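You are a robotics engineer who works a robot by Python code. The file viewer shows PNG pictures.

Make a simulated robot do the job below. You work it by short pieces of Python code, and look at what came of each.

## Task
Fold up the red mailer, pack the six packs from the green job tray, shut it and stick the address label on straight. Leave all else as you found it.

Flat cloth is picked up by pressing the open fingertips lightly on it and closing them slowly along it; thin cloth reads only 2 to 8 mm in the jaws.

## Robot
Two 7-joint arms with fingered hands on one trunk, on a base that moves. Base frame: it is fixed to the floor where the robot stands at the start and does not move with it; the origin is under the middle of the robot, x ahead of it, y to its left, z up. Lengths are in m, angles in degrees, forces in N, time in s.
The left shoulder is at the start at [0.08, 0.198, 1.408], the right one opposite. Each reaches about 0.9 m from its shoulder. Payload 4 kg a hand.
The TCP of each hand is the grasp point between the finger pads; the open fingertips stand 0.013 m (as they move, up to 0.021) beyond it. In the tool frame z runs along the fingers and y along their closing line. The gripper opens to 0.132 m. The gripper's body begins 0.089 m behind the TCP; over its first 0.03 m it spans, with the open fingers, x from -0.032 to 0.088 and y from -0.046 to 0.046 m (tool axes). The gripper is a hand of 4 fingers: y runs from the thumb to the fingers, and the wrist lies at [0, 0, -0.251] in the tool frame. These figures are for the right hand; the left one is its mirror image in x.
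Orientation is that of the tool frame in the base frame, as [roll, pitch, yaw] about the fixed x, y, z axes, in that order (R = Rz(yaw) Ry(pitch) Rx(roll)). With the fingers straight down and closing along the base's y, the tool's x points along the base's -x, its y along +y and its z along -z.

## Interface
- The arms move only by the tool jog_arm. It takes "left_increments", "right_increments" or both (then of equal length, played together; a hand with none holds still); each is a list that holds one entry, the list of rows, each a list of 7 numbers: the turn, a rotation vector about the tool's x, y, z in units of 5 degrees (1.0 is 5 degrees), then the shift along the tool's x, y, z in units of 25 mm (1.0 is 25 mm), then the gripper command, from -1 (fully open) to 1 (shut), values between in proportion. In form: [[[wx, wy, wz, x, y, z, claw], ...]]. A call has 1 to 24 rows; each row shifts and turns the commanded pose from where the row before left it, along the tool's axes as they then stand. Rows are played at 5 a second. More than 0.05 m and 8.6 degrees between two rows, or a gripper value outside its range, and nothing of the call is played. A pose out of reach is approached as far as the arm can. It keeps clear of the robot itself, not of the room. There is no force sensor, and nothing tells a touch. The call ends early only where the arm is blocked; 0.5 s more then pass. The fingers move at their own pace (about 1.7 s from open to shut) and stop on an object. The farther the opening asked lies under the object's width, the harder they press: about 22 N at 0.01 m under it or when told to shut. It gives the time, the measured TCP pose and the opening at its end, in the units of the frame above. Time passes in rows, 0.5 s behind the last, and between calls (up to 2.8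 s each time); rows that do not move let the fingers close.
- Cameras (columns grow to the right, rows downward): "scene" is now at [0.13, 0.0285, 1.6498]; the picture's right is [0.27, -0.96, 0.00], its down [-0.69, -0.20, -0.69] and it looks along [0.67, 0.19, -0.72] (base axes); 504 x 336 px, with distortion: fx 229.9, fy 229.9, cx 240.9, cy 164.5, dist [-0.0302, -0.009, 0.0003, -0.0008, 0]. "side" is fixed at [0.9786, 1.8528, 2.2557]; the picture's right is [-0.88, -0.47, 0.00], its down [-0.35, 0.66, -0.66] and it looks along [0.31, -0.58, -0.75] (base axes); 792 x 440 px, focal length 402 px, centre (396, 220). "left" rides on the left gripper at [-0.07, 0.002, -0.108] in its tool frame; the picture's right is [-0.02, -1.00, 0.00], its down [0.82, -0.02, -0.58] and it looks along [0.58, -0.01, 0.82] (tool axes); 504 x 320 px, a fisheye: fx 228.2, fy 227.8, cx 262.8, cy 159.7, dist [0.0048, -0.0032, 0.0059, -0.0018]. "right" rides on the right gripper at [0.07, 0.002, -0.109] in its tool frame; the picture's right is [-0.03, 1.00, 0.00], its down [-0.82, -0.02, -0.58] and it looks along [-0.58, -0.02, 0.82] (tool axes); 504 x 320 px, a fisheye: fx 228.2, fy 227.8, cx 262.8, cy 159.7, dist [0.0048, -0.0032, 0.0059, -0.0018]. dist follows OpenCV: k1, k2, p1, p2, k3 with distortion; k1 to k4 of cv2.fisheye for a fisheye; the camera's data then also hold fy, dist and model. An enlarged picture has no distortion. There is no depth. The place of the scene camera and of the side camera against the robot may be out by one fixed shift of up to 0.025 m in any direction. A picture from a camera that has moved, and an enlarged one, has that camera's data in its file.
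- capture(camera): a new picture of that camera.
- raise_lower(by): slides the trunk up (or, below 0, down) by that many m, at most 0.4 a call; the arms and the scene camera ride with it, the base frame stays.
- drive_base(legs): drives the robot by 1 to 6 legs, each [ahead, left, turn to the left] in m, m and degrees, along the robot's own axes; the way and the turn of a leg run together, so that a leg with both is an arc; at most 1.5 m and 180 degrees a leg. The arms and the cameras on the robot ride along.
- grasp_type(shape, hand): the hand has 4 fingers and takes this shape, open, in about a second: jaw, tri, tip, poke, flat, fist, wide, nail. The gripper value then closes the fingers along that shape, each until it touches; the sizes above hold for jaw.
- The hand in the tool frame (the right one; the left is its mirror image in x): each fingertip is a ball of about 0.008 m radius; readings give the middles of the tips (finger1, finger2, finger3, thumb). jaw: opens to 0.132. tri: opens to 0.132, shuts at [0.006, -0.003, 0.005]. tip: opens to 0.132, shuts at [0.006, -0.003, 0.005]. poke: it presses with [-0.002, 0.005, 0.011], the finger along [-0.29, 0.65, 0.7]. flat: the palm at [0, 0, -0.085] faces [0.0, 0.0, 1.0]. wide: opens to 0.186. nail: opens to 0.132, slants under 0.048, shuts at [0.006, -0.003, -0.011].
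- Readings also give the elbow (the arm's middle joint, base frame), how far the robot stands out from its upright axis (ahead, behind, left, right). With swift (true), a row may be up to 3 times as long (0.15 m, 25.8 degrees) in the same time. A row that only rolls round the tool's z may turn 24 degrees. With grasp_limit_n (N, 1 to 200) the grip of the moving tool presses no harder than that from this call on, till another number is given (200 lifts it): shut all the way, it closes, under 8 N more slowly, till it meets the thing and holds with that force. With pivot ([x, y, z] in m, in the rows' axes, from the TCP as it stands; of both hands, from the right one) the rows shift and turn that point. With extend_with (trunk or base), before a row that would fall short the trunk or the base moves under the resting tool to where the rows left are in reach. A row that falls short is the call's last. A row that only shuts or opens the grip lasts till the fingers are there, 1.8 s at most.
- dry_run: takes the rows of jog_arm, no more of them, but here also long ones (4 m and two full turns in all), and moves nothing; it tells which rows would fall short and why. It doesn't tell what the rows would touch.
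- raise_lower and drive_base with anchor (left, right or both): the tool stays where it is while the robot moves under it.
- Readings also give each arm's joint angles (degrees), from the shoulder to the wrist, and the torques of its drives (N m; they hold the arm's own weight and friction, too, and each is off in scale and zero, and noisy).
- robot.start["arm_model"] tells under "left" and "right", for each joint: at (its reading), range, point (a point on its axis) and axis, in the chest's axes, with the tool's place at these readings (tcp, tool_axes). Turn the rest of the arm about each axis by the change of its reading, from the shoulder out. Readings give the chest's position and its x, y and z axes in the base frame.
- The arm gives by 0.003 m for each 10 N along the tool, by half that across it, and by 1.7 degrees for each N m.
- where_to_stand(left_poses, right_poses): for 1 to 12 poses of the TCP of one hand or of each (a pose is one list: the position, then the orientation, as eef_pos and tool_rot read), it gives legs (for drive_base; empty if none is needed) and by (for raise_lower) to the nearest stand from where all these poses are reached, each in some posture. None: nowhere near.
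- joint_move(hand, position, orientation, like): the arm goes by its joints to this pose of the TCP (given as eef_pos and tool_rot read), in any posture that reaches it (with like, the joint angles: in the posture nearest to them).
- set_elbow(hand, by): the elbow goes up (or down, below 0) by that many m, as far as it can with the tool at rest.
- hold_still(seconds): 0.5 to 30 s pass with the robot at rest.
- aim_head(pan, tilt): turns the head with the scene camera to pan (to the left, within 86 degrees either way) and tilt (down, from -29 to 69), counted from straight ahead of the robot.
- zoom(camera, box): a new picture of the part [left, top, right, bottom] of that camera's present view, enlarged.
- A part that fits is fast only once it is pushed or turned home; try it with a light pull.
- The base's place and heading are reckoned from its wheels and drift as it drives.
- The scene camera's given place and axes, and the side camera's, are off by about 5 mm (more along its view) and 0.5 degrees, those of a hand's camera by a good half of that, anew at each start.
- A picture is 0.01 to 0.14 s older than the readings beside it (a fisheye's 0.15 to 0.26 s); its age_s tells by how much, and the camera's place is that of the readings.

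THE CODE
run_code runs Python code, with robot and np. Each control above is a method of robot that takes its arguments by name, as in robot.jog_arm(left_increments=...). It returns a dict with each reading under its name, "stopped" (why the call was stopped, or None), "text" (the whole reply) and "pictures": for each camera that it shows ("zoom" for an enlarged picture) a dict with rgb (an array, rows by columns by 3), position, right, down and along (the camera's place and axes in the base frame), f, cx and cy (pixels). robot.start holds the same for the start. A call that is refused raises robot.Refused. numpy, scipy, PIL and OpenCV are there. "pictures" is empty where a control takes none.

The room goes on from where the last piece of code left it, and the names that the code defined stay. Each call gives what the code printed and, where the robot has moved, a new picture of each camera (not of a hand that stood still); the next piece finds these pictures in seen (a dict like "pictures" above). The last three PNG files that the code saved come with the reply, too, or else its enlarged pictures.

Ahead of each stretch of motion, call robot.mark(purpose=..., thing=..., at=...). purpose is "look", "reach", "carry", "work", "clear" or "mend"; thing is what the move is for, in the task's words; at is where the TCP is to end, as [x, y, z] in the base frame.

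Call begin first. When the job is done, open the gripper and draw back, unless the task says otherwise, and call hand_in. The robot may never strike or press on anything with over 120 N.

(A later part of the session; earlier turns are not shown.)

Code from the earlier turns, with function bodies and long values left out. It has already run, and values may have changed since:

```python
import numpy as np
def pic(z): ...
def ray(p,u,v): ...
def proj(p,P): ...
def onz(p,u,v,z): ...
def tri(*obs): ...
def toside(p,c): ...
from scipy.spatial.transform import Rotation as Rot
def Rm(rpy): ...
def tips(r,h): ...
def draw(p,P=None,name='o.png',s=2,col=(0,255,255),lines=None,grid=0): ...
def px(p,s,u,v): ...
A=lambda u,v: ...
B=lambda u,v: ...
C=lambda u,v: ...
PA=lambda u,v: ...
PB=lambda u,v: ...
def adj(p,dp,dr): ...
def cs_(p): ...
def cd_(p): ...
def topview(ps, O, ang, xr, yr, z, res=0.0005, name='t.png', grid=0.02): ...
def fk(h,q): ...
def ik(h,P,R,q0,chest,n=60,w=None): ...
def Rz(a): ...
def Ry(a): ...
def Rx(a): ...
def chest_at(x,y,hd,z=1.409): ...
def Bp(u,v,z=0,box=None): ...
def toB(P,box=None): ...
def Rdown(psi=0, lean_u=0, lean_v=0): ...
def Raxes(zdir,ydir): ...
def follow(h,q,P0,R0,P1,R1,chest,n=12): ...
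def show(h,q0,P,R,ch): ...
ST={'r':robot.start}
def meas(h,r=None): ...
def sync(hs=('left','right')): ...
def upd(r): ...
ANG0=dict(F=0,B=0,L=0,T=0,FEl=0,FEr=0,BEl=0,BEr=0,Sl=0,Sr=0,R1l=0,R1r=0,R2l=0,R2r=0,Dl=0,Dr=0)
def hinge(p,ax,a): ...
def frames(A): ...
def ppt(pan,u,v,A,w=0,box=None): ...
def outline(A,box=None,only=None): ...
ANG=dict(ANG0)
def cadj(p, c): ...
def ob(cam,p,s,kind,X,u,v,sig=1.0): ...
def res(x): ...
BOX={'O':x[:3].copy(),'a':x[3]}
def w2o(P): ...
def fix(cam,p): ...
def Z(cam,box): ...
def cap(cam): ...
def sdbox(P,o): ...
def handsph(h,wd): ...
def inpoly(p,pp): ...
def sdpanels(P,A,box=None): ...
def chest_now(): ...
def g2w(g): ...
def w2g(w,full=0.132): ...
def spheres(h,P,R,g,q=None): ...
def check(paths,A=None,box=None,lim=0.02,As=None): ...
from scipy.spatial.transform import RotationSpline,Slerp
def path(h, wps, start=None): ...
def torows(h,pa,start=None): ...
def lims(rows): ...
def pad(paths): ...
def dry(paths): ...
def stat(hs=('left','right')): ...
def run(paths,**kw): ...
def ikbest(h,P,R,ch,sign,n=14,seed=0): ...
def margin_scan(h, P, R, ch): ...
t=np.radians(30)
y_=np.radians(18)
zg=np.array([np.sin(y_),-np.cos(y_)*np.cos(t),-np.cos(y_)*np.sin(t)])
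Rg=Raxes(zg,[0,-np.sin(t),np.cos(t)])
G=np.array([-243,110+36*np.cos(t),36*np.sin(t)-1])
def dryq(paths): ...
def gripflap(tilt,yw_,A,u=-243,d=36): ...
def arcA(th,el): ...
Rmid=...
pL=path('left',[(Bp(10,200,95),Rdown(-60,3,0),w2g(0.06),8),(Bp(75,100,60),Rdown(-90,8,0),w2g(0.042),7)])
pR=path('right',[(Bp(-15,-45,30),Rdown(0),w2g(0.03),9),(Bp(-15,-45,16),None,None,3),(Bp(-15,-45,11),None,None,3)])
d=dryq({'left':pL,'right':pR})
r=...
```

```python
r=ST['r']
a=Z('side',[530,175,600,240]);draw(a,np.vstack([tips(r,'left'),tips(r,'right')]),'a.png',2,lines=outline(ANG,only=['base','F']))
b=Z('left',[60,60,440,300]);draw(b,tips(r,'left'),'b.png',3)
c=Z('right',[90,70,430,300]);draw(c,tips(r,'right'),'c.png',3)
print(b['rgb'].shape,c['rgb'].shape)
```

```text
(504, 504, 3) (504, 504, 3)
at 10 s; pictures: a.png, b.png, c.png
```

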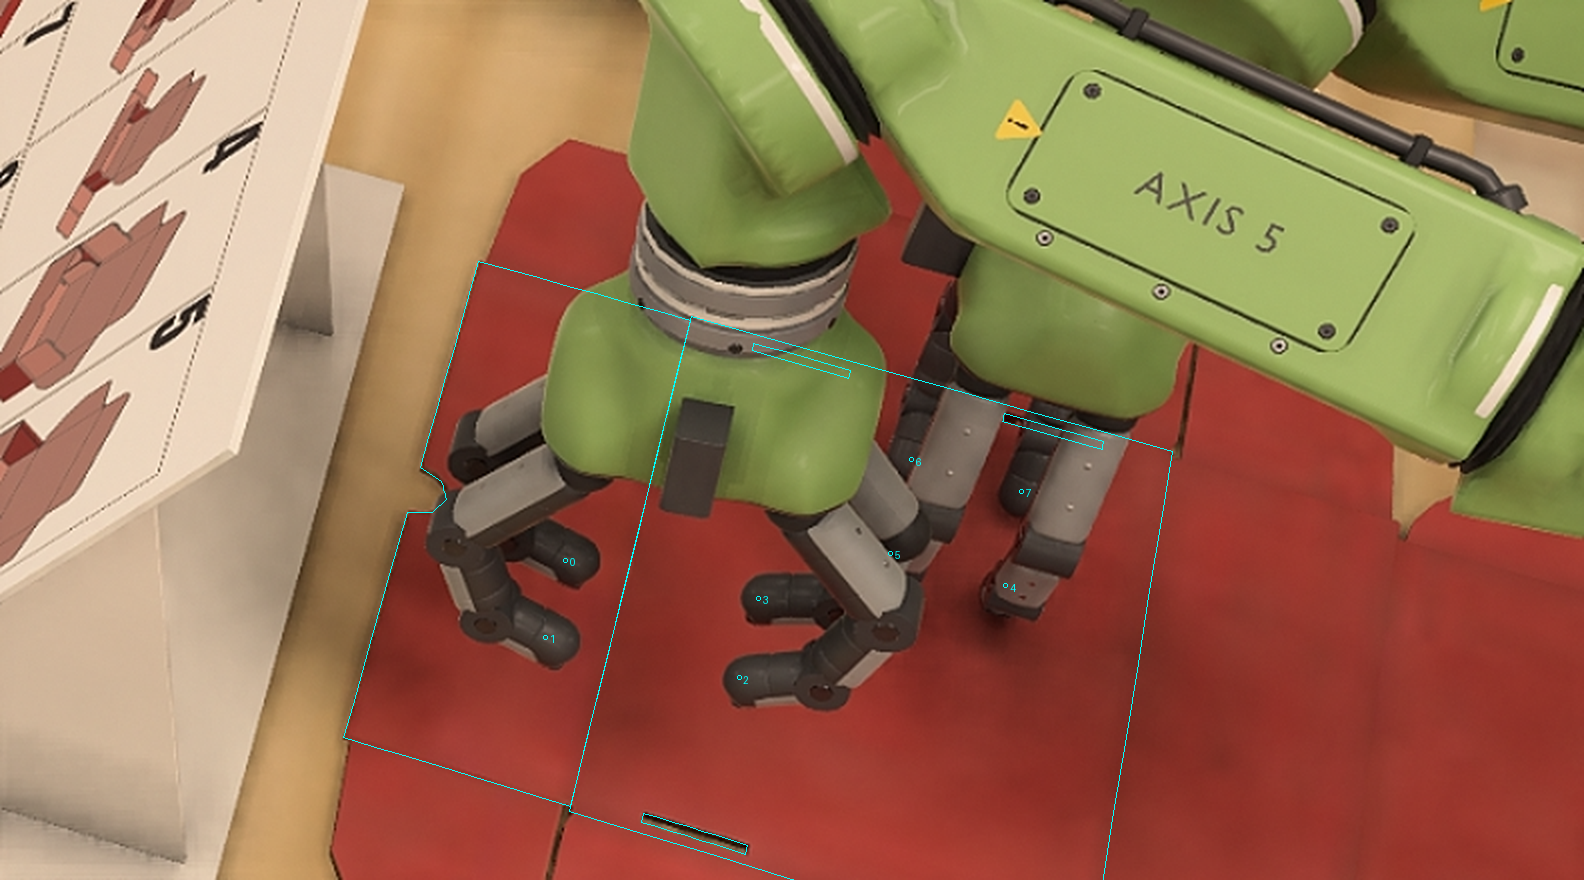

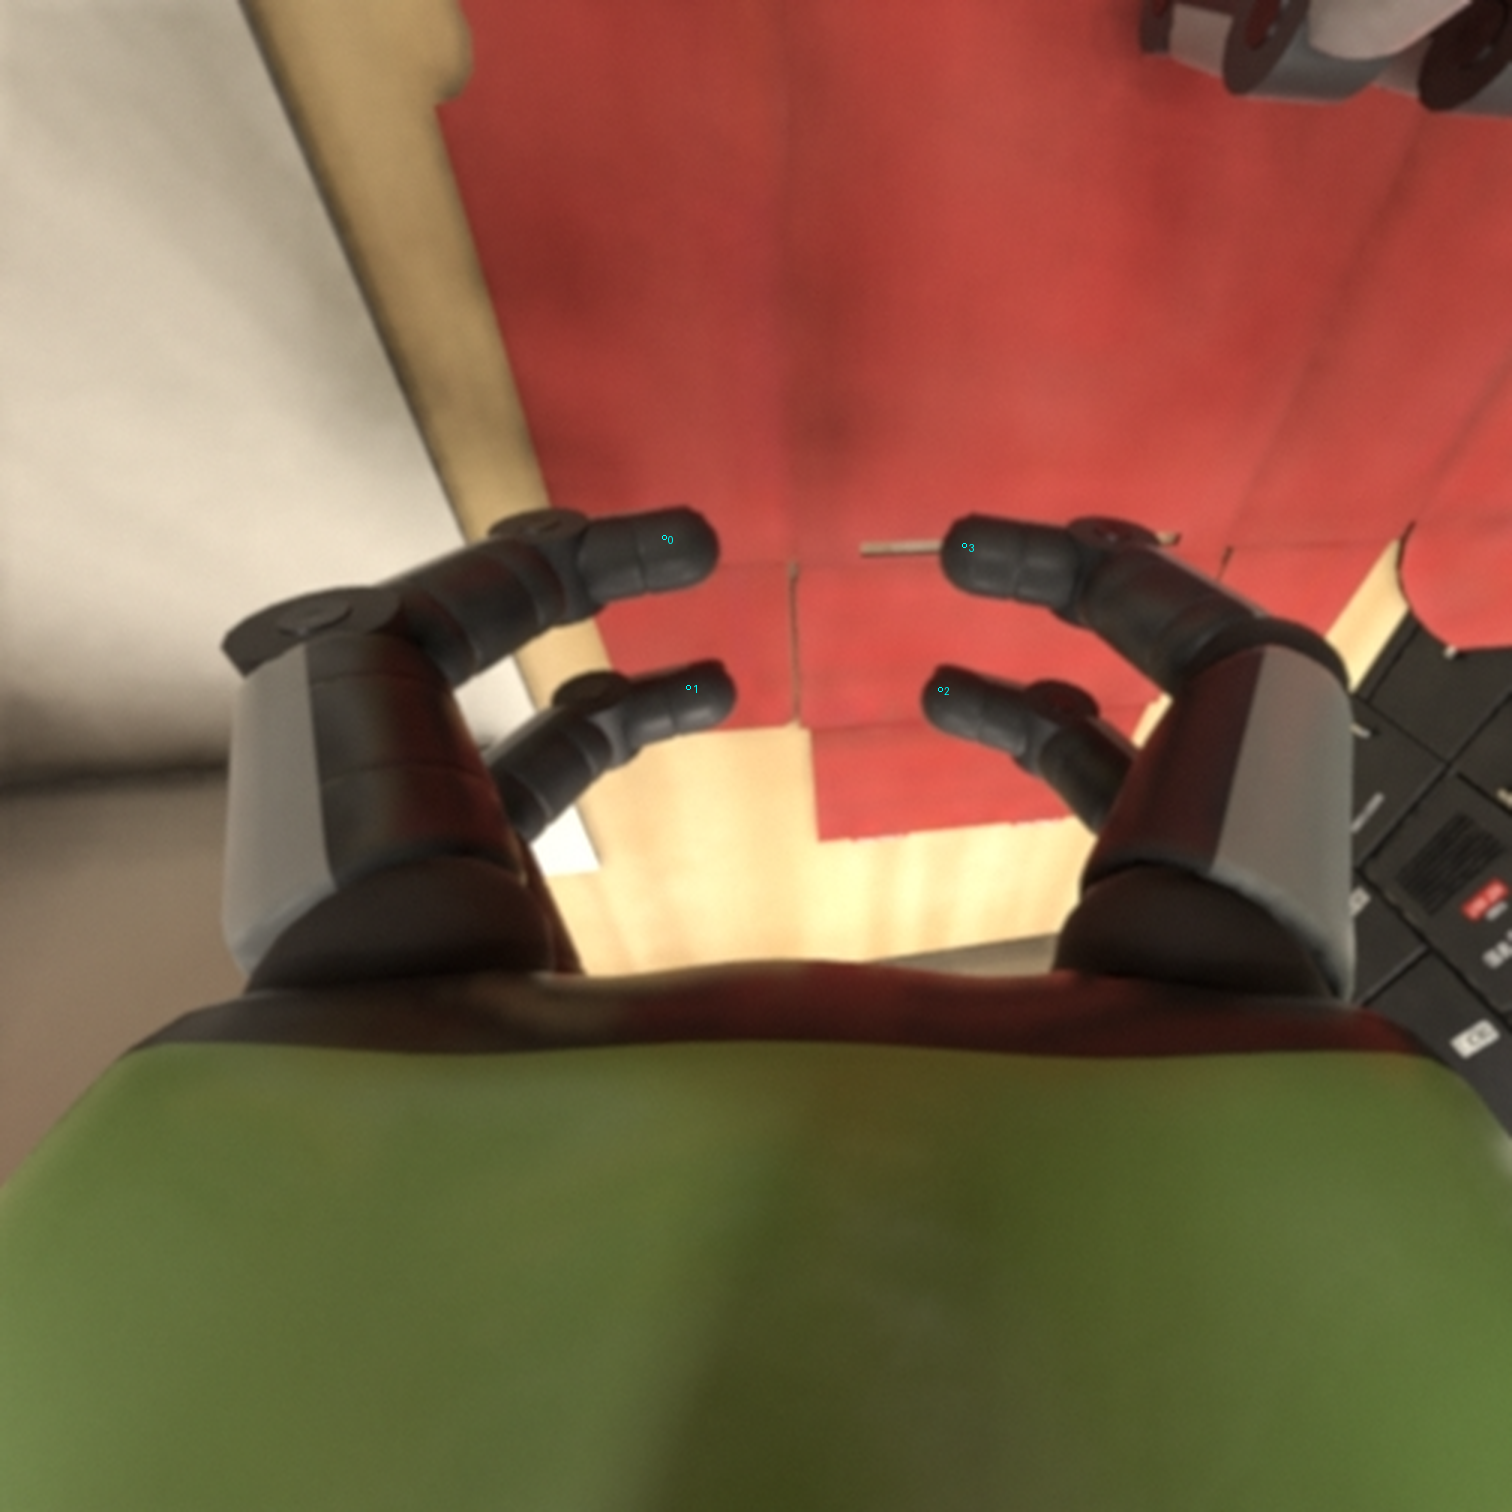

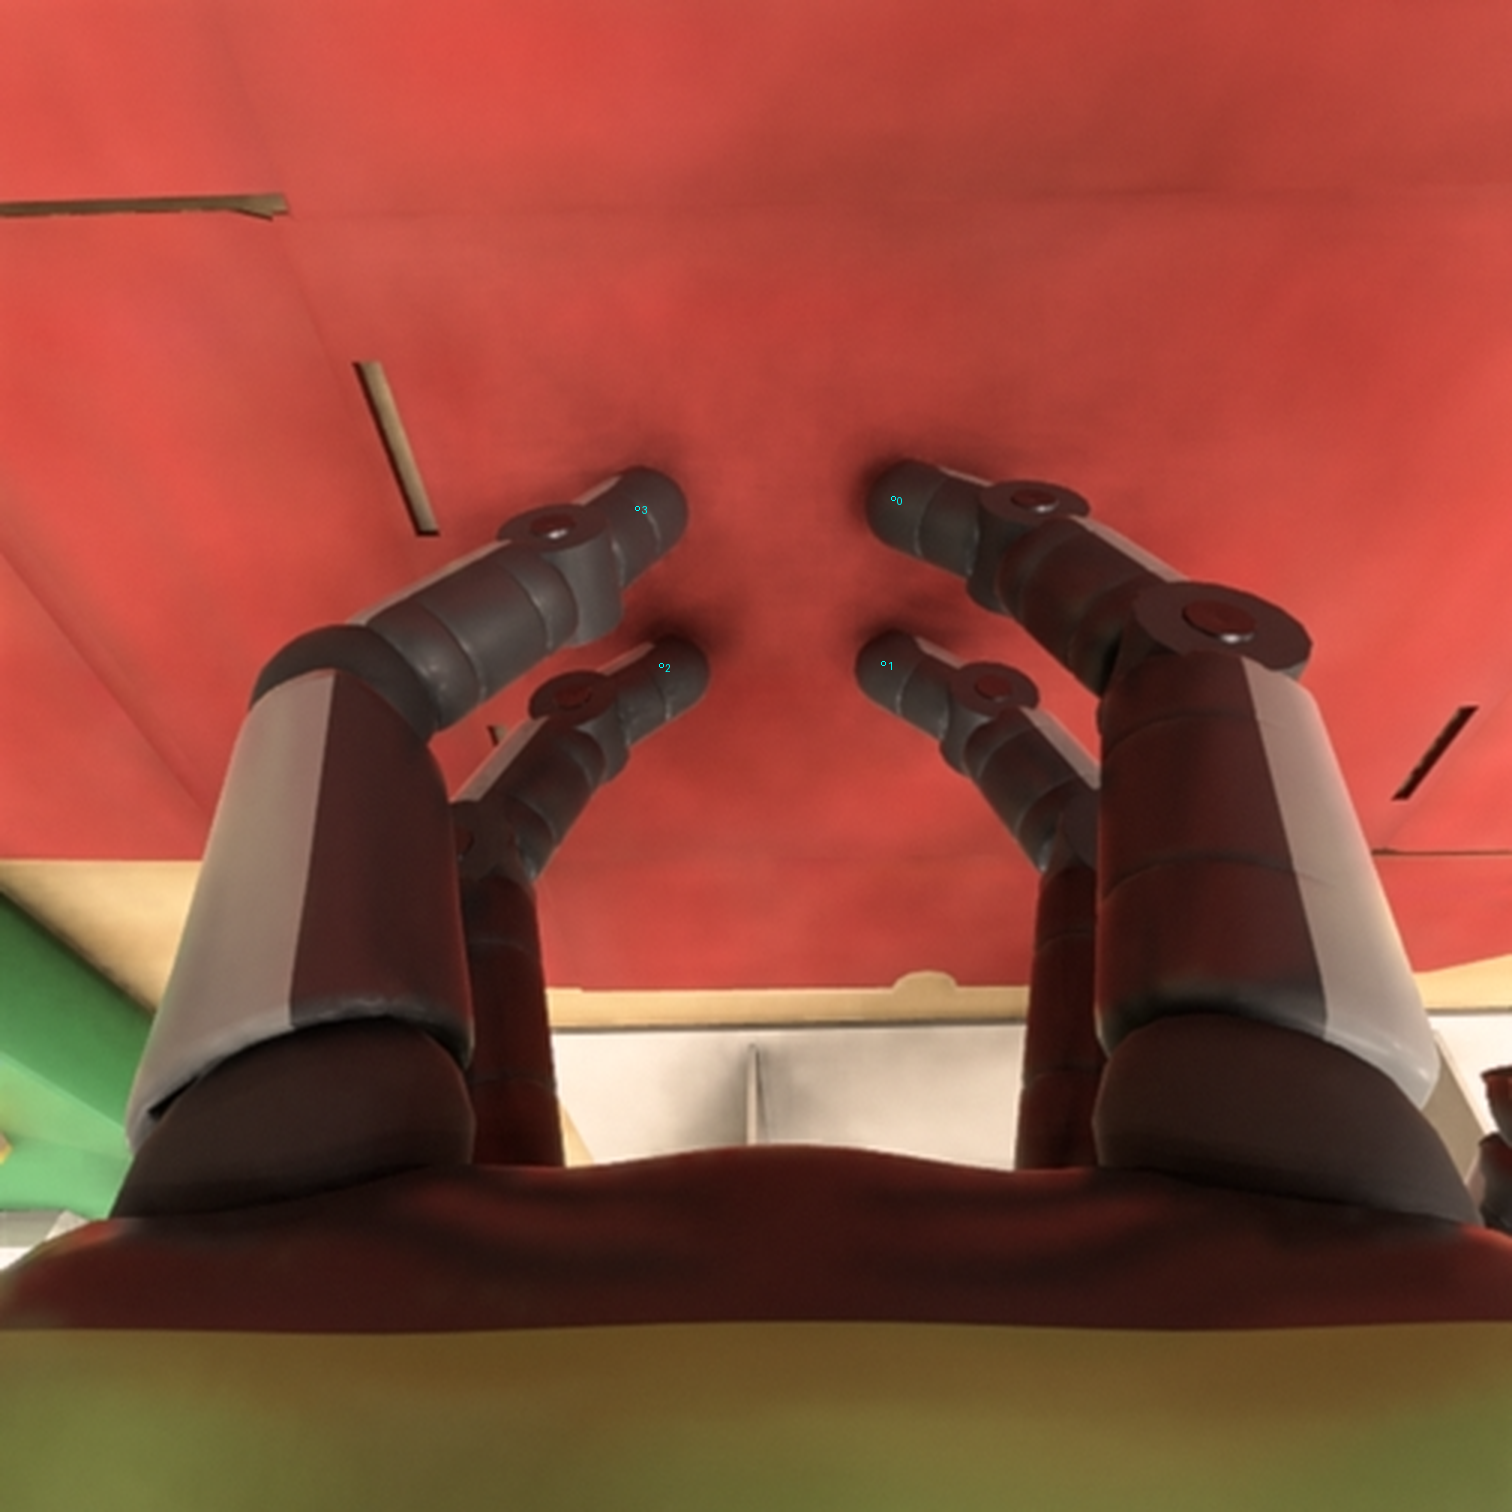

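```python
def intool(h,p,u,v,xs,s=3):
    P,R=meas(h);o,d=ray(p,(u+.5)/s-.5,(v+.5)/s-.5);o=R.T@(o-P);d=R.T@d;return np.round((o+d*(xs-o[0])/d[0])*1000,1)
for uv in((540,525),(1108,530),(315,612)):print('L',intool('left',b,*uv,-0.028))
for uv in((675,548),(982,552),(690,508),(975,514)):print('Ltip',intool('left',b,*uv,-0.018))
for uv in((1036,500),(553,526),(1220,620)):print('R',intool('right',c,*uv,0.028))
for uv in((570,692),(993,686)):print('Rfar',intool('right',c,*uv,-0.008))
for uv in((453,545),(484,623),(885,632),(822,692),(556,642),(746,680),(560,667),(735,706)):print('side',intool('left',a,*uv,0.028 if uv[0] in(453,484,885,822) else 0.018,2))
a=Z('side',[543,210,577,232]);draw(a,None,'a.png',2)
```

```text
L [-28.   42.  -27.5]
L [-28.  -49.  -24.3]
L [-28.   56.6 -54. ]
Ltip [-18.   25.9 -13.8]
Ltip [-18.  -32.1 -12.5]
Ltip [-18.   27.7   6.1]
Ltip [-18.  -34.3   6.5]
R [ 28.   38.7 -16.8]
R [ 28.  -28.1 -21.9]
R [ 28.   48.8 -46.5]
Rfar [ -8.  -34.8 -14.6]
Rfar [ -8.   38.9 -14.7]
side [ 28.   60.  -54.4]
side [ 28.   47.  -23.4]
side [ 28.  -65.1 -52.9]
side [ 28.  -52.2 -22.5]
side [ 18.   25.6 -11.1]
side [ 18.  -30.6 -10.9]
side [18.  23.  -0.4]
side [ 18.  -29.3   1.3]
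at 10 s; pictures: a.png
```

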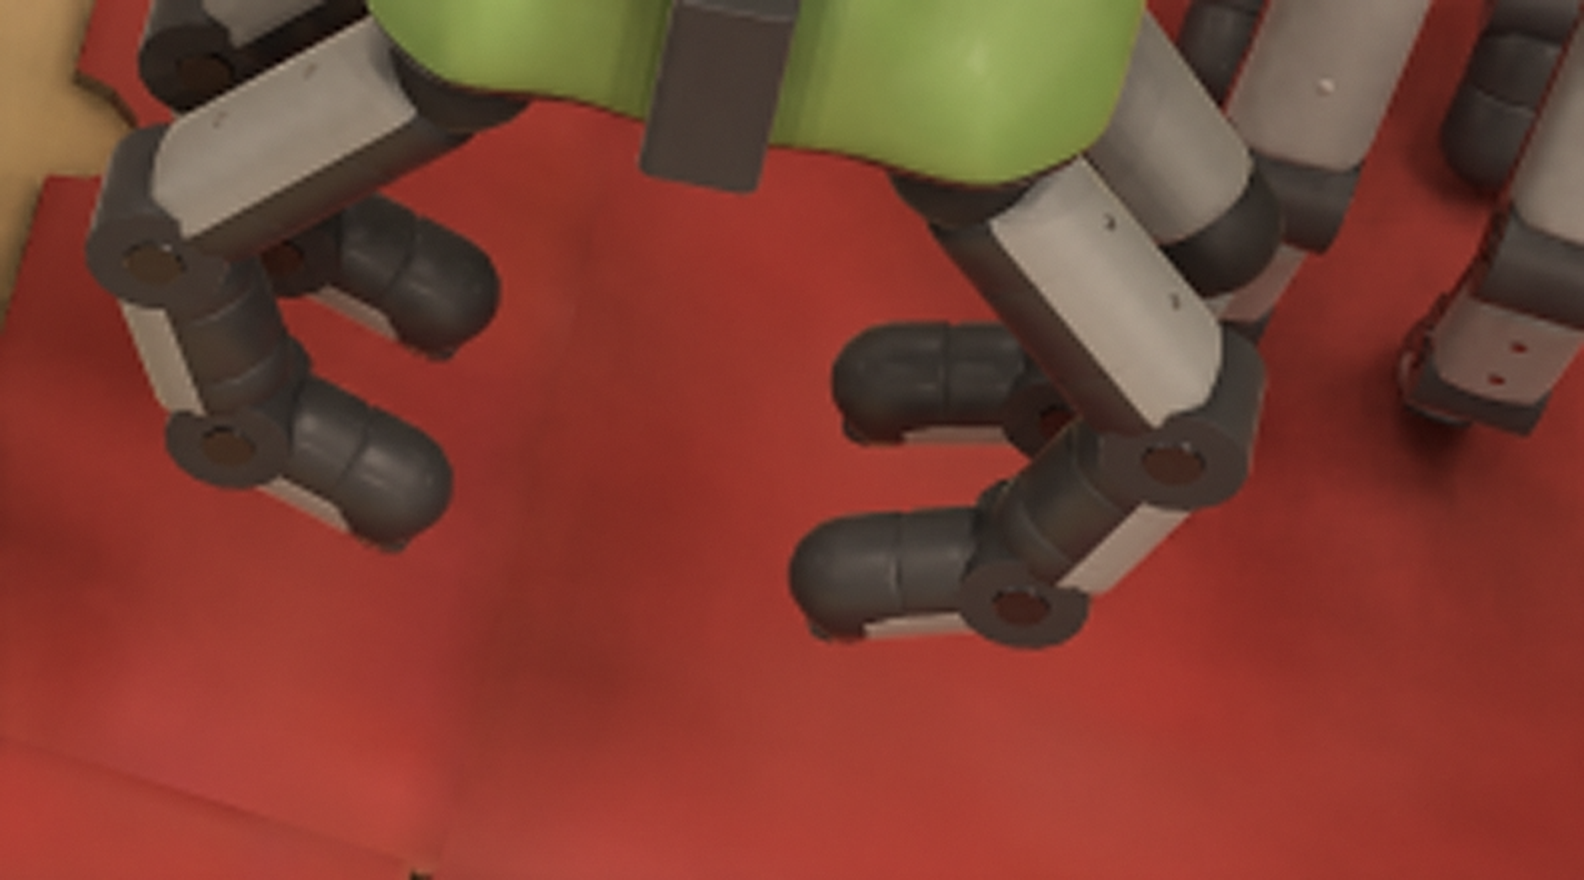

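```python
SHAPE={'left':'nail','right':'jaw'}
def chain(wd,shape):
    t=wd/2+0.008
    if shape=='nail' and wd<0.05: tip=np.array([t,-0.011]);sl=np.radians(59)
    else: tip=np.array([t,0.005]);sl=np.radians(25)
    dip=tip+0.0235*np.array([np.sin(sl),-np.cos(sl)]);b=np.array([0.033,-0.09]);d=dip-b;L=min(np.linalg.norm(d),0.0789)
    al=np.arccos((0.046**2+L*L-0.033**2)/(2*0.046*L));th=np.arctan2(d[0],d[1])+al
    return tip,dip,b+0.046*np.array([np.sin(th),np.cos(th)]),b
def handsph(h,wd):
    S=[];tip,dip,pip,b=chain(wd,SHAPE[h])
    for sx in(1,-1):
        for sy in(1,-1):
            for (y,z),rr in((tip,.0085),((tip+dip)/2,.0085),(dip,.0095),((dip+pip)/2,.0095),(pip,.0105),((pip*2+b)/3,.0105),((pip+2*b)/3,.0105)): S.append([sx*.018,sy*y,z,rr])
            S.append([sx*.01,sy*.024,-0.11,0.024])
    S+=[[0,0,-.15,.036],[0,0,-.2,.04],[0,0,-.25,.055],[.074,0,-.116,.018],[.05,0,-.118,.008],[-.038,0,-.122,.016]]
    S=np.array(S)
    if h=='left':S[:,0]*=-1
    return S
def spheres(h,P,R,g,q=None):
    S=handsph(h,g2w(g));X=P+S[:,:3]@R.T;rr=S[:,3];nm=['body' if s[2]<-0.1 else ('tip' if s[2]>-0.012 else 'fing') for s in S]
    if q is not None:
        ch=chest_now();pts=fk(h,q)[2]@ch[1].T+ch[0]
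        ex=[(pts[5]+(pts[4]-pts[5])*t,0.042) for t in(.25,.5,.75,1)]+[(pts[3],.06),((pts[3]+pts[2])/2,.05),(pts[2],.065)]
        X=np.vstack([X,[e[0] for e in ex]]);rr=np.r_[rr,[e[1] for e in ex]];nm+=['arm']*len(ex)
    return X,rr,np.array(nm)
print([np.round(x*1000) for x in chain(0.042,'nail')],[np.round(x*1000) for x in chain(0.03,'jaw')])
robot.mark(purpose='work',thing='red mailer: slide it clear of the card',at=list(Bp(-70,-45,12)))
Rs=Rdown(-90,13,0);NL=np.array([0,0.026,0.0])
pR=path('right',[(Bp(-25,-45,11),None,None,2),(Bp(-62,-45,11),None,None,4),(Bp(-70,-45,11),None,None,2)])
pL=path('left',[(Bp(112,90,14)-Rs@NL,Rs,None,8)])
b2={'O':Bp(-55,0),'a':BOX['a']}
check({'left':pL,'right':pR},box=b2);d=dryq({'left':pL,'right':pR});print(d)
if 'short' not in d:
    r=run({'left':pL,'right':pR})
    a=Z('scene',[150,110,330,300]);draw(a,None,'a.png',3,lines=outline(ANG,b2))
    b=cap('left');draw(b,None,'b.png',3,lines=outline(ANG,b2))
    c=cap('right');draw(c,None,'c.png',3,lines=outline(ANG,b2))
```

```text
[array([ 29., -11.]), array([ 49., -23.]), array([ 61., -54.]), array([ 33., -90.])] [array([23.,  5.]), array([ 33., -16.]), array([ 47., -46.]), array([ 33., -90.])]
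8 rows; right/tip/base -2@0, right/tip/table 0@0, left/body/card 20@7 {'left': array([  -8.,   52.,    2.,   25.,   39., -113.,   45.]), 'right': array([-26.,  18., -14., 103., 127., 138.,  64.])}
every row is in reach
left B [86.1 89.3 19.6] err [-0.5 -0.7 -0.2] [-0.1  0.1 -0.2] w 0.0419 q [-8.6, 49.1, 5.4, 27.0, 40.2, -115.5, 46.1] elb [-154.  128.  349.]
right B [-68.  -45.7  16. ] err [ 2.  -0.7  5. ] [ 0.2 -0.3 -0.1] w 0.0308 q [-25.8, 17.6, -12.5, 104.0, 126.4, 139.5, 62.8] elb [-342. -181.  202.]
at 13 s; pictures: scene, right, left, side, a.png, b.png, c.png
```

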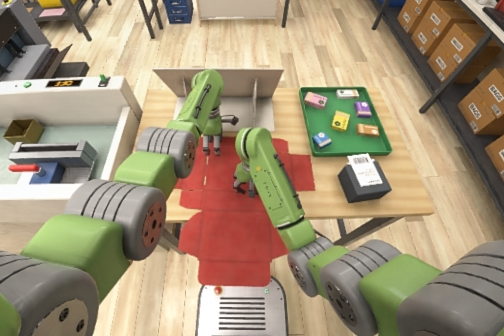

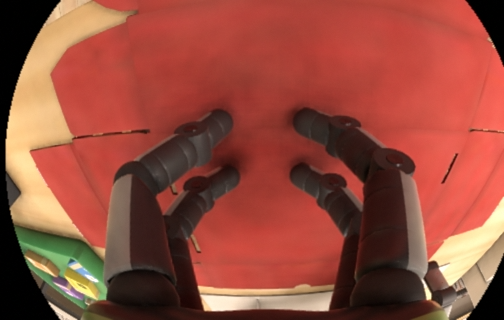

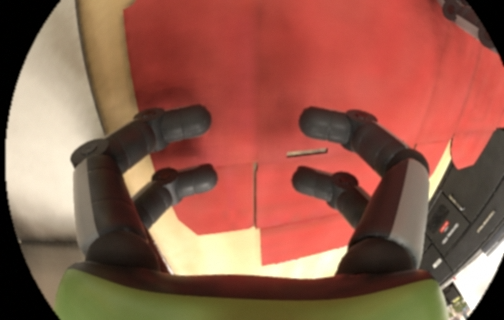

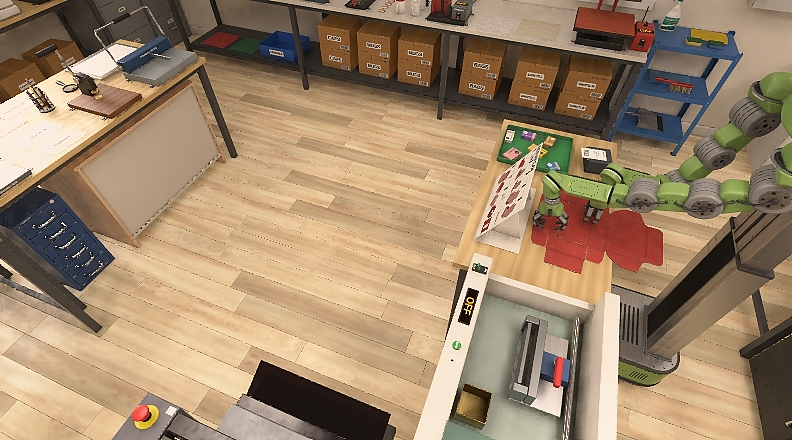

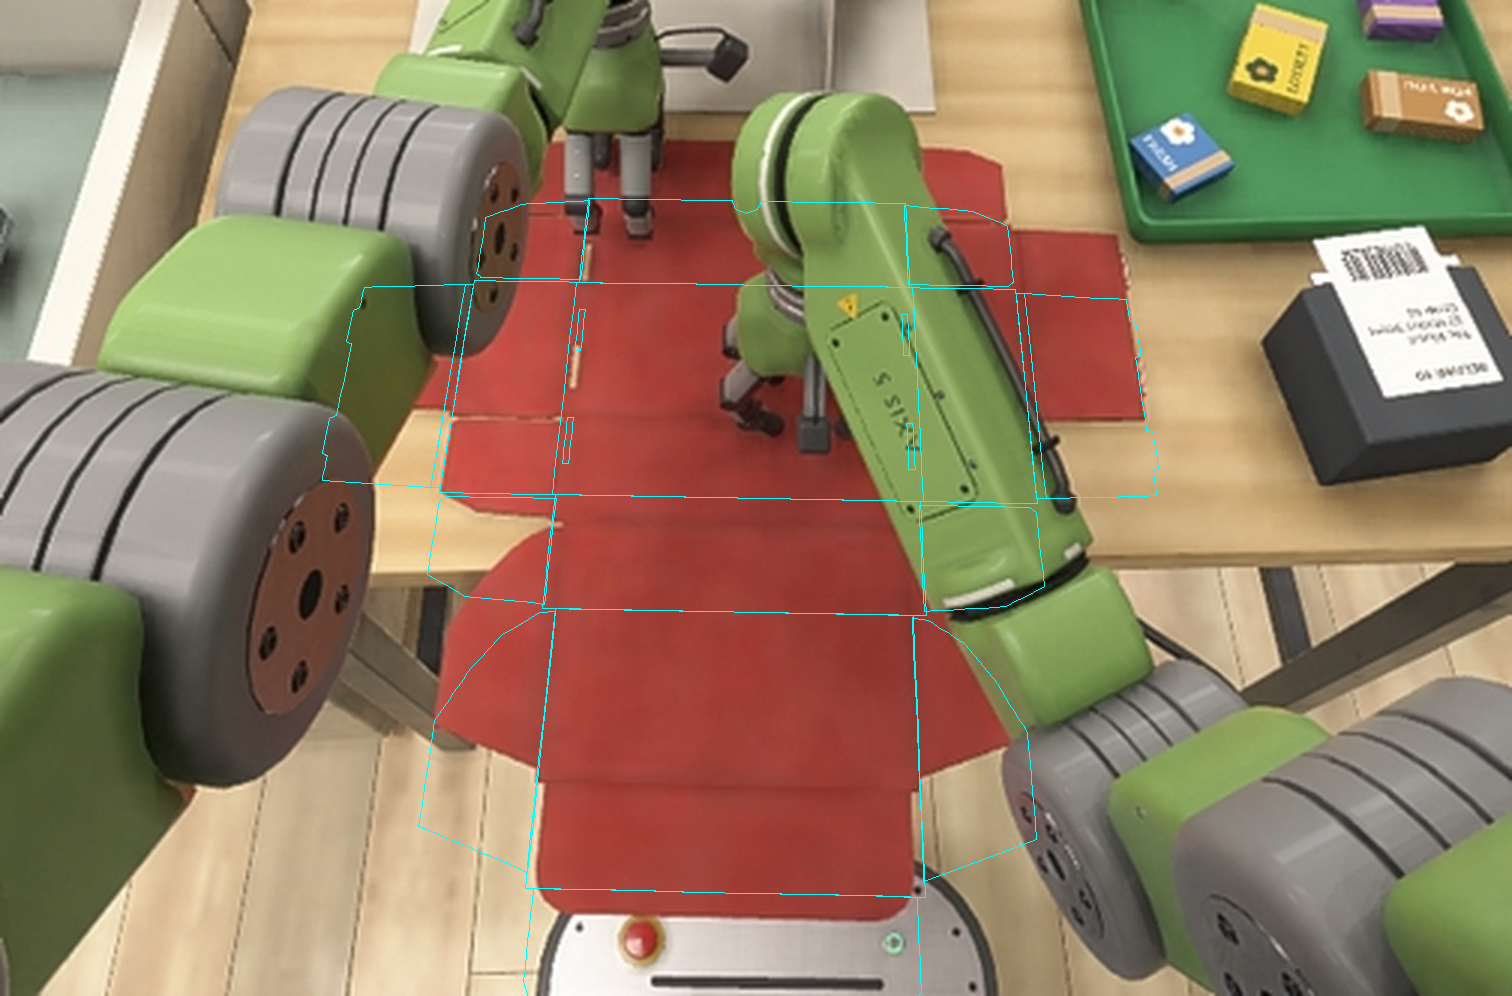

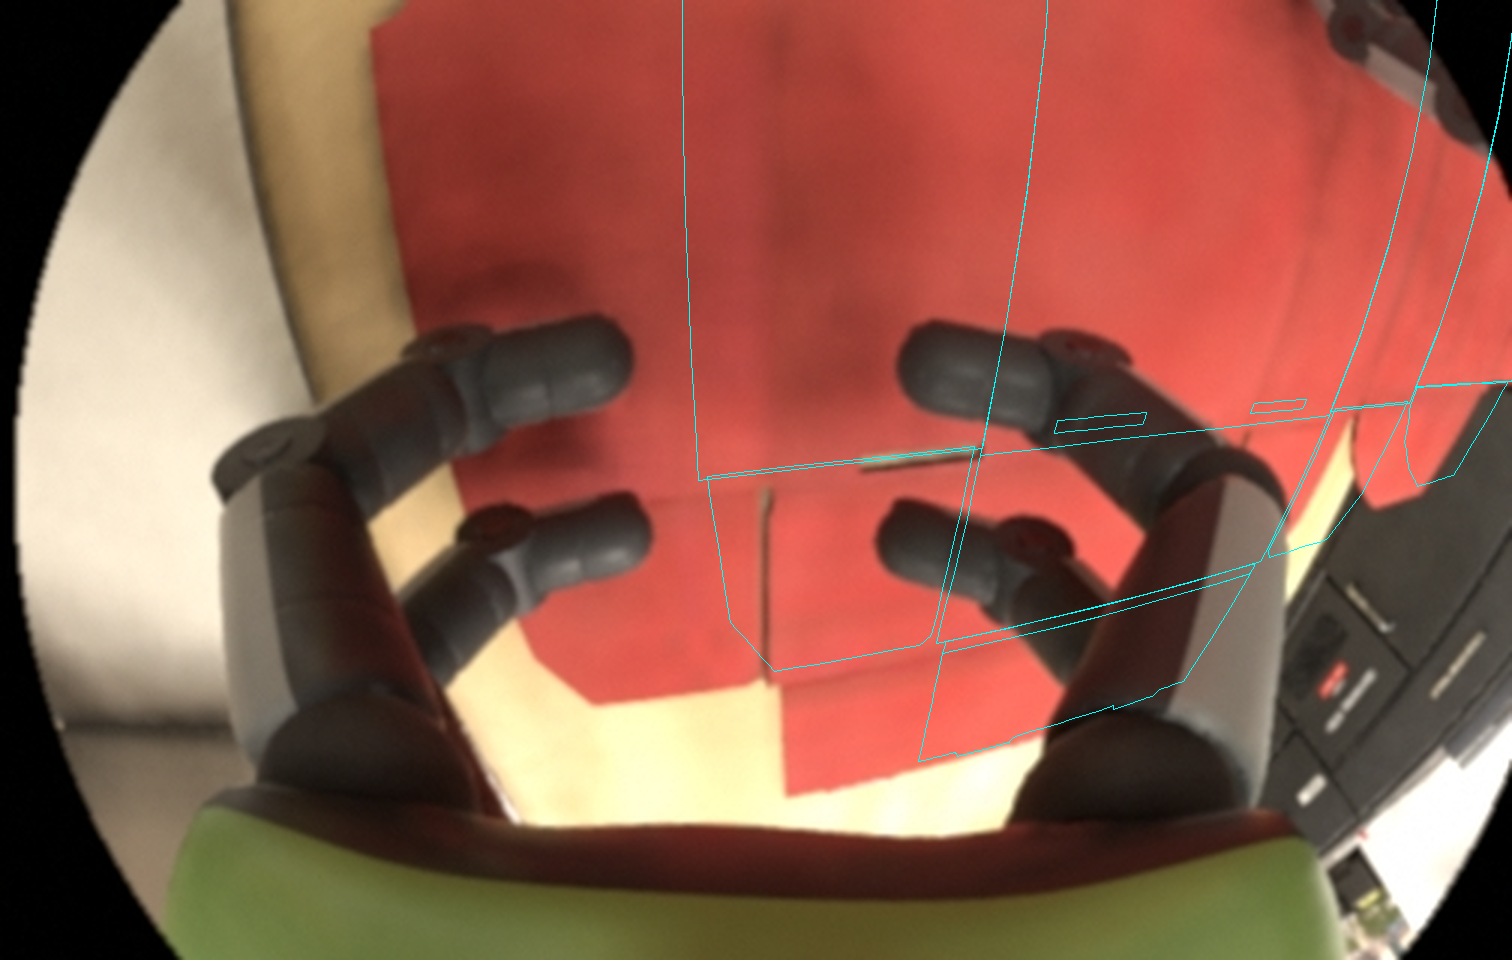

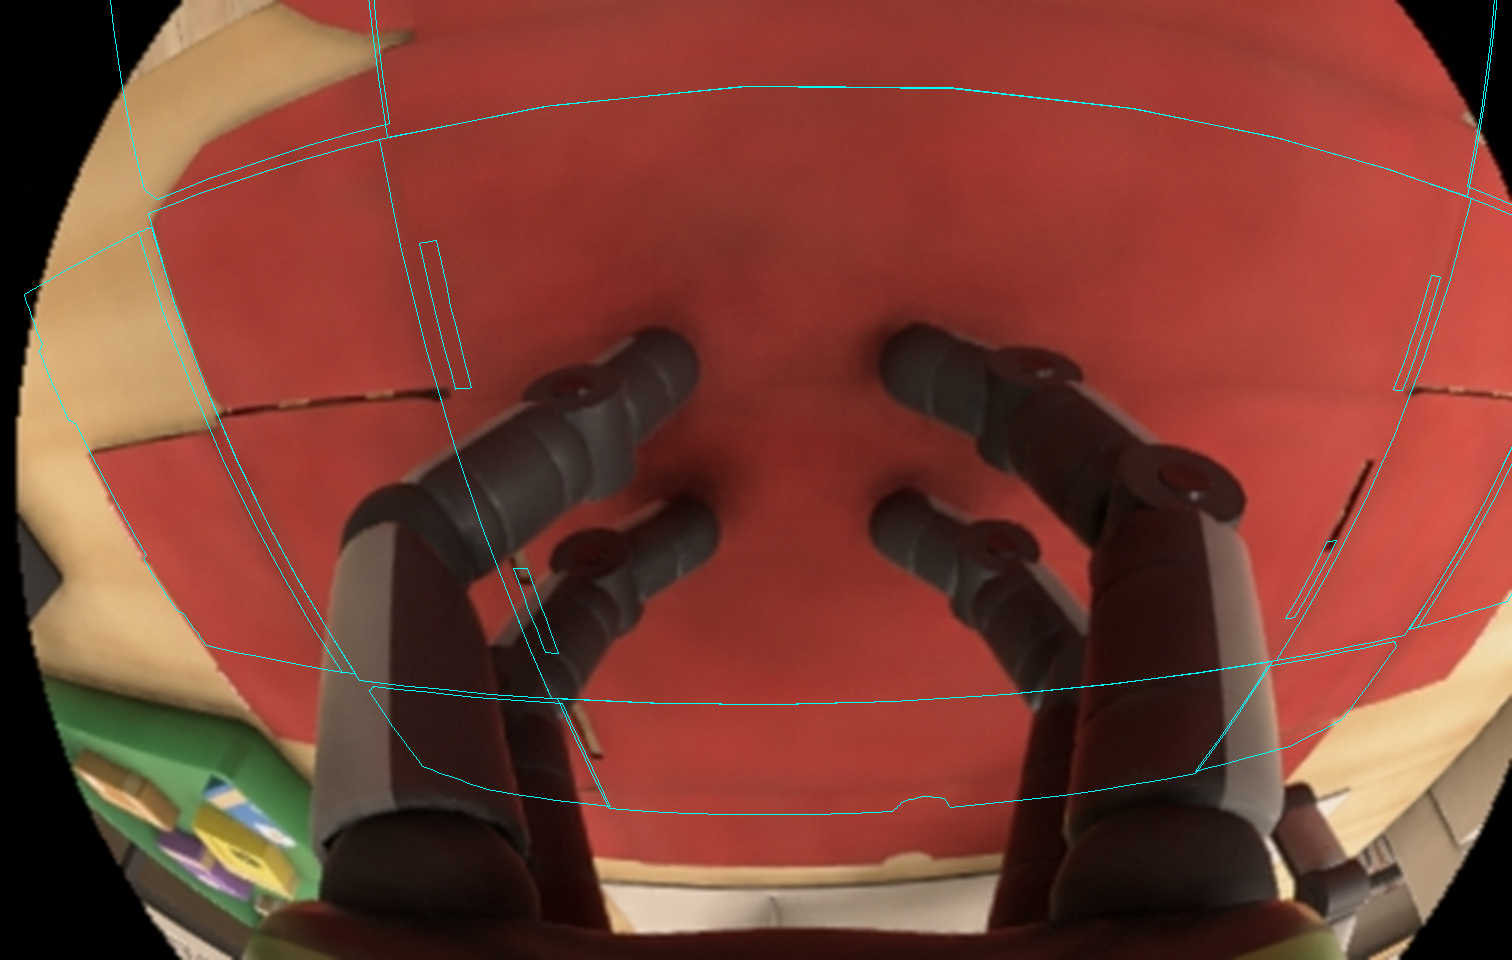

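```python
r=ST['r'];P,R=meas('left');Wr=P-0.251*R[:,2]
ce=w2o(np.array([[1.0348,0.7351,1.144],[1.0706,0.3231,1.1469]]));print(toB(ce),toB(Wr))
cpt=ce[0]+(ce[1]-ce[0])*(toB(ce)[0,1]-90)/(toB(ce)[0,1]-toB(ce)[1,1]);print(toB(cpt))
a=Z('side',[510,150,600,240]);draw(a,np.array([Wr,cpt,Wr+Rz(BOX['a'])@[.05,0,0]]),'a.png',2,lines=[ce])
b=Z('scene',[170,55,250,110]);draw(b,np.array([Wr,cpt,Wr+Rz(BOX['a'])@[.05,0,0]]),'b.png',2,lines=[ce])
Rs=Rdown(-90,5,0)
print(dryq({'left':path('left',[(Bp(158,90,10)-Rs@NL,Rs,None,5),(Bp(158,90,-3)-Rs@NL,Rs,None,2)])}))
```

```text
[[ 216.7828  268.0726  260.3   ]
 [ 224.2611 -145.4123  263.2   ]] [143.0171  89.4997 264.1004]
[220.0035  90.     261.5489]
left hand would fall short: row 3 (row 3: the arm is stretched; short by 0.011 m and 1.0 degrees; the last pose is in reach with the trunk moved by -0.05 m; with extend_w
at 13 s; pictures: scene, side, a.png, b.png
```

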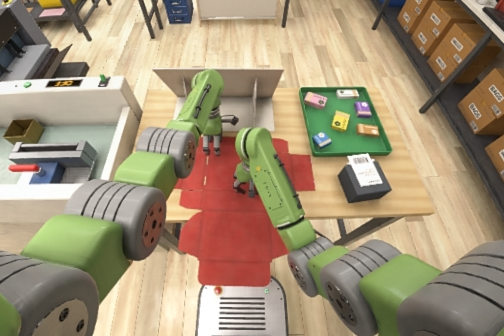

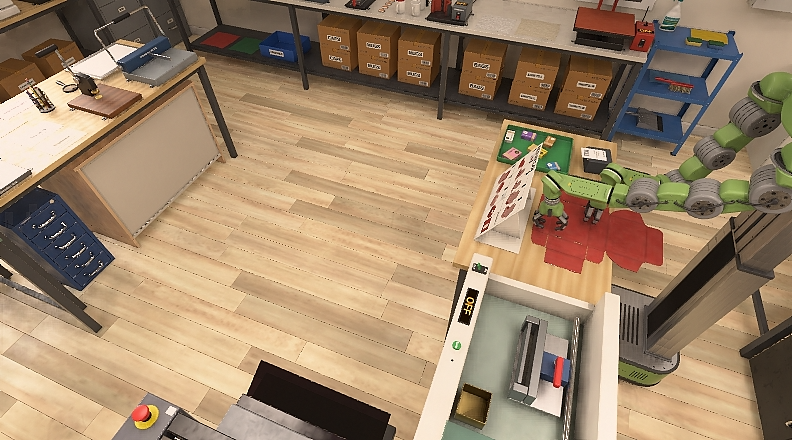

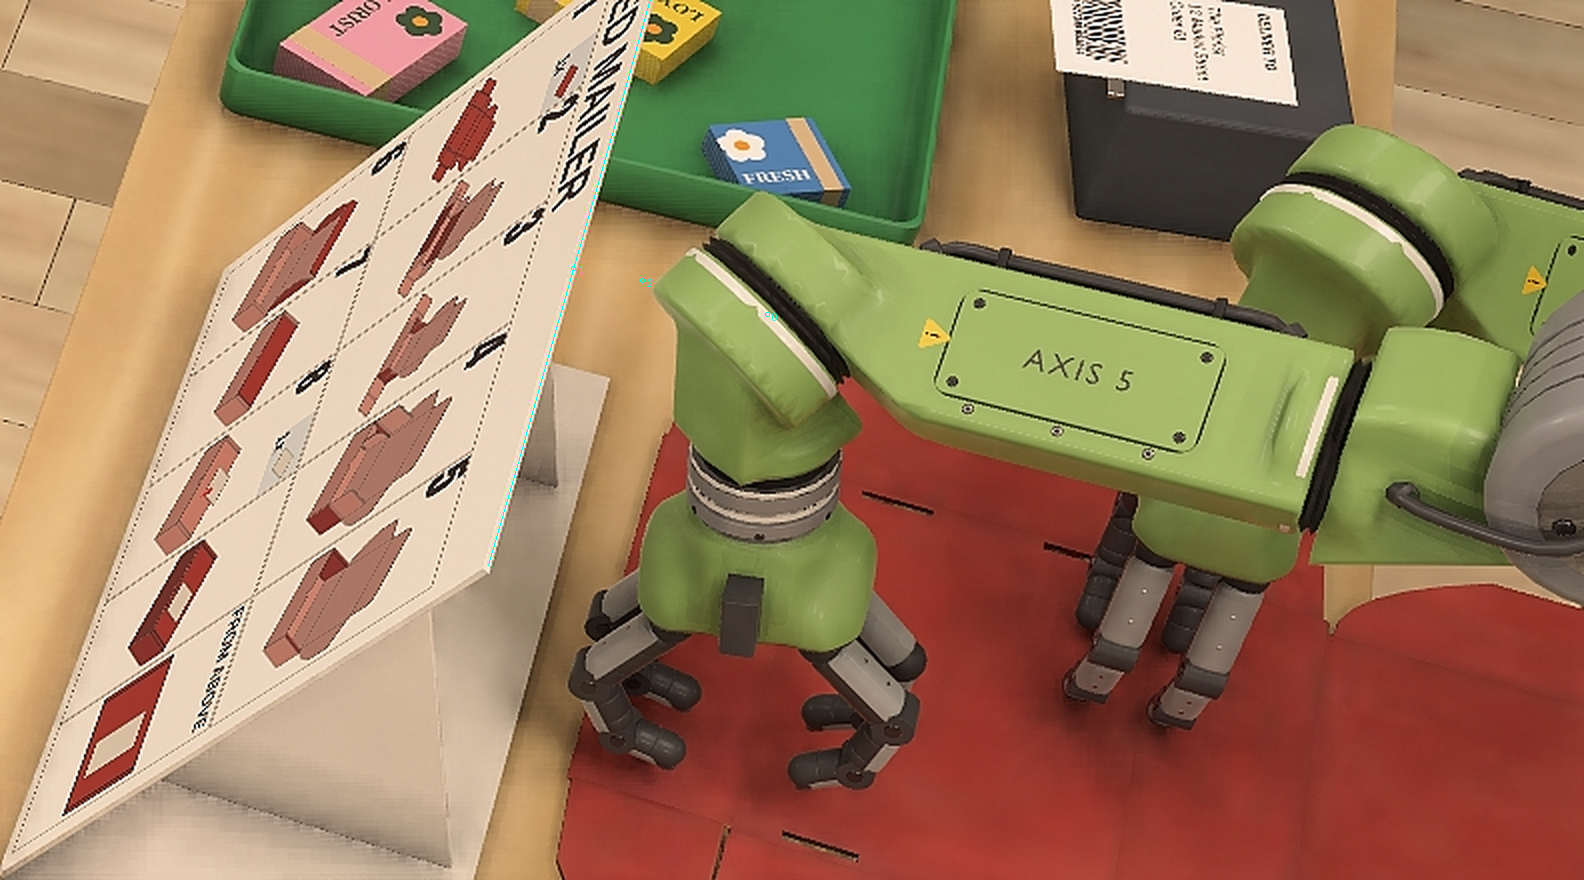

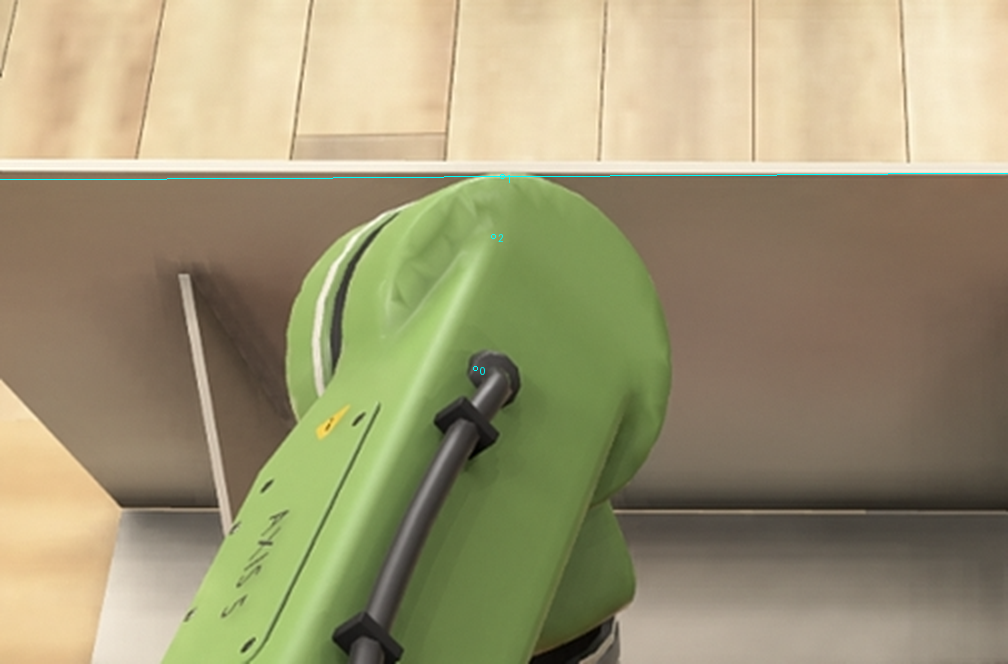

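```python
robot.mark(purpose='reach',thing='red mailer: hold the base, nails to the front wall edge',at=list(Bp(135,90,1)))
Rs=Rdown(-90,6,0)
pR=path('right',[(Bp(-62,-45,23),None,None,2),(Bp(-15,-45,23),None,None,4)])
pL=path('left',[(Bp(140,90,16)-Rs@NL,Rs,None,6)])
r=run({'left':pL,'right':pR})
r=upd(robot.raise_lower(by=-0.05,anchor='both'));print(r['stopped']);stat()
pR=path('right',[(Bp(-15,-45,11),None,None,4)])
pL=path('left',[(Bp(160,90,9)-Rs@NL,Rs,None,3),(Bp(160,90,3)-Rs@NL,Rs,None,2)])
check({'left':pL,'right':pR});d=dryq({'left':pL,'right':pR});print(d)
if 'short' not in d:
    r=run({'left':pL,'right':pR})
    b=Z('left',[110,70,300,220]);draw(b,tips(r,'left'),'b.png',2,lines=outline(ANG))
    a=Z('side',[520,205,570,240]);draw(a,tips(r,'left'),'a.png',2,lines=outline(ANG))
```

```text
left B [113.3  89.3  18.5] err [-0.8 -0.7 -0.2] [ 0.1  0.2 -0.1] w 0.0419 q [-8.6, 47.4, 5.5, 30.9, 35.9, -109.1, 42.9] elb [-157.  131.  341.]
right B [-14.3 -43.8  25.1] err [0.7 1.2 2.1] [-0.1  0.1  0. ] w 0.0298 q [-23.0, 26.2, -12.2, 93.4, 128.4, 136.6, 62.0] elb [-295. -166.  220.]
None
left B [113.1  89.5  18.7] err [-1.  -0.5  0. ] [ 0.   0.1 -0.1] w 0.0419 q [-8.5, 42.6, 12.4, 38.8, 43.9, -123.8, 51.1] elb [-167.  133.  287.]
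right B [-15.5 -44.4  24.2] err [-0.5  0.6  1.2] [-0.1 -0.   0. ] w 0.0298 q [-23.0, 27.1, -9.7, 98.0, 114.3, 154.4, 47.9] elb [-282. -162.  178.]
5 rows; right/tip/base -2@3, right/tip/table 0@3, left/body/card 2@2, left/fing/card 6@2, left/tip/table 8@4 {'left': array([  -8.,   57.,   -1.,   28.,   36., -109.,   43.]), 'right': array([-23.,  27., -11.,  97., 119., 148.,  53.])}
every row is in reach
left B [134.   89.6   6.2] err [-0.2 -0.4  0.5] [ 0.   0.1 -0.1] w 0.0419 q [-8.3, 54.8, 1.5, 29.1, 37.1, -111.5, 43.8] elb [-141.  128.  319.]
right B [-13.7 -44.2  14.8] err [1.3 0.8 3.8] [-0.2 -0.2  0. ] w 0.0308 q [-23.1, 26.9, -10.3, 97.2, 118.0, 150.0, 51.8] elb [-287. -166.  175.]
at 18 s; pictures: scene, right, left, side, b.png, a.png
```

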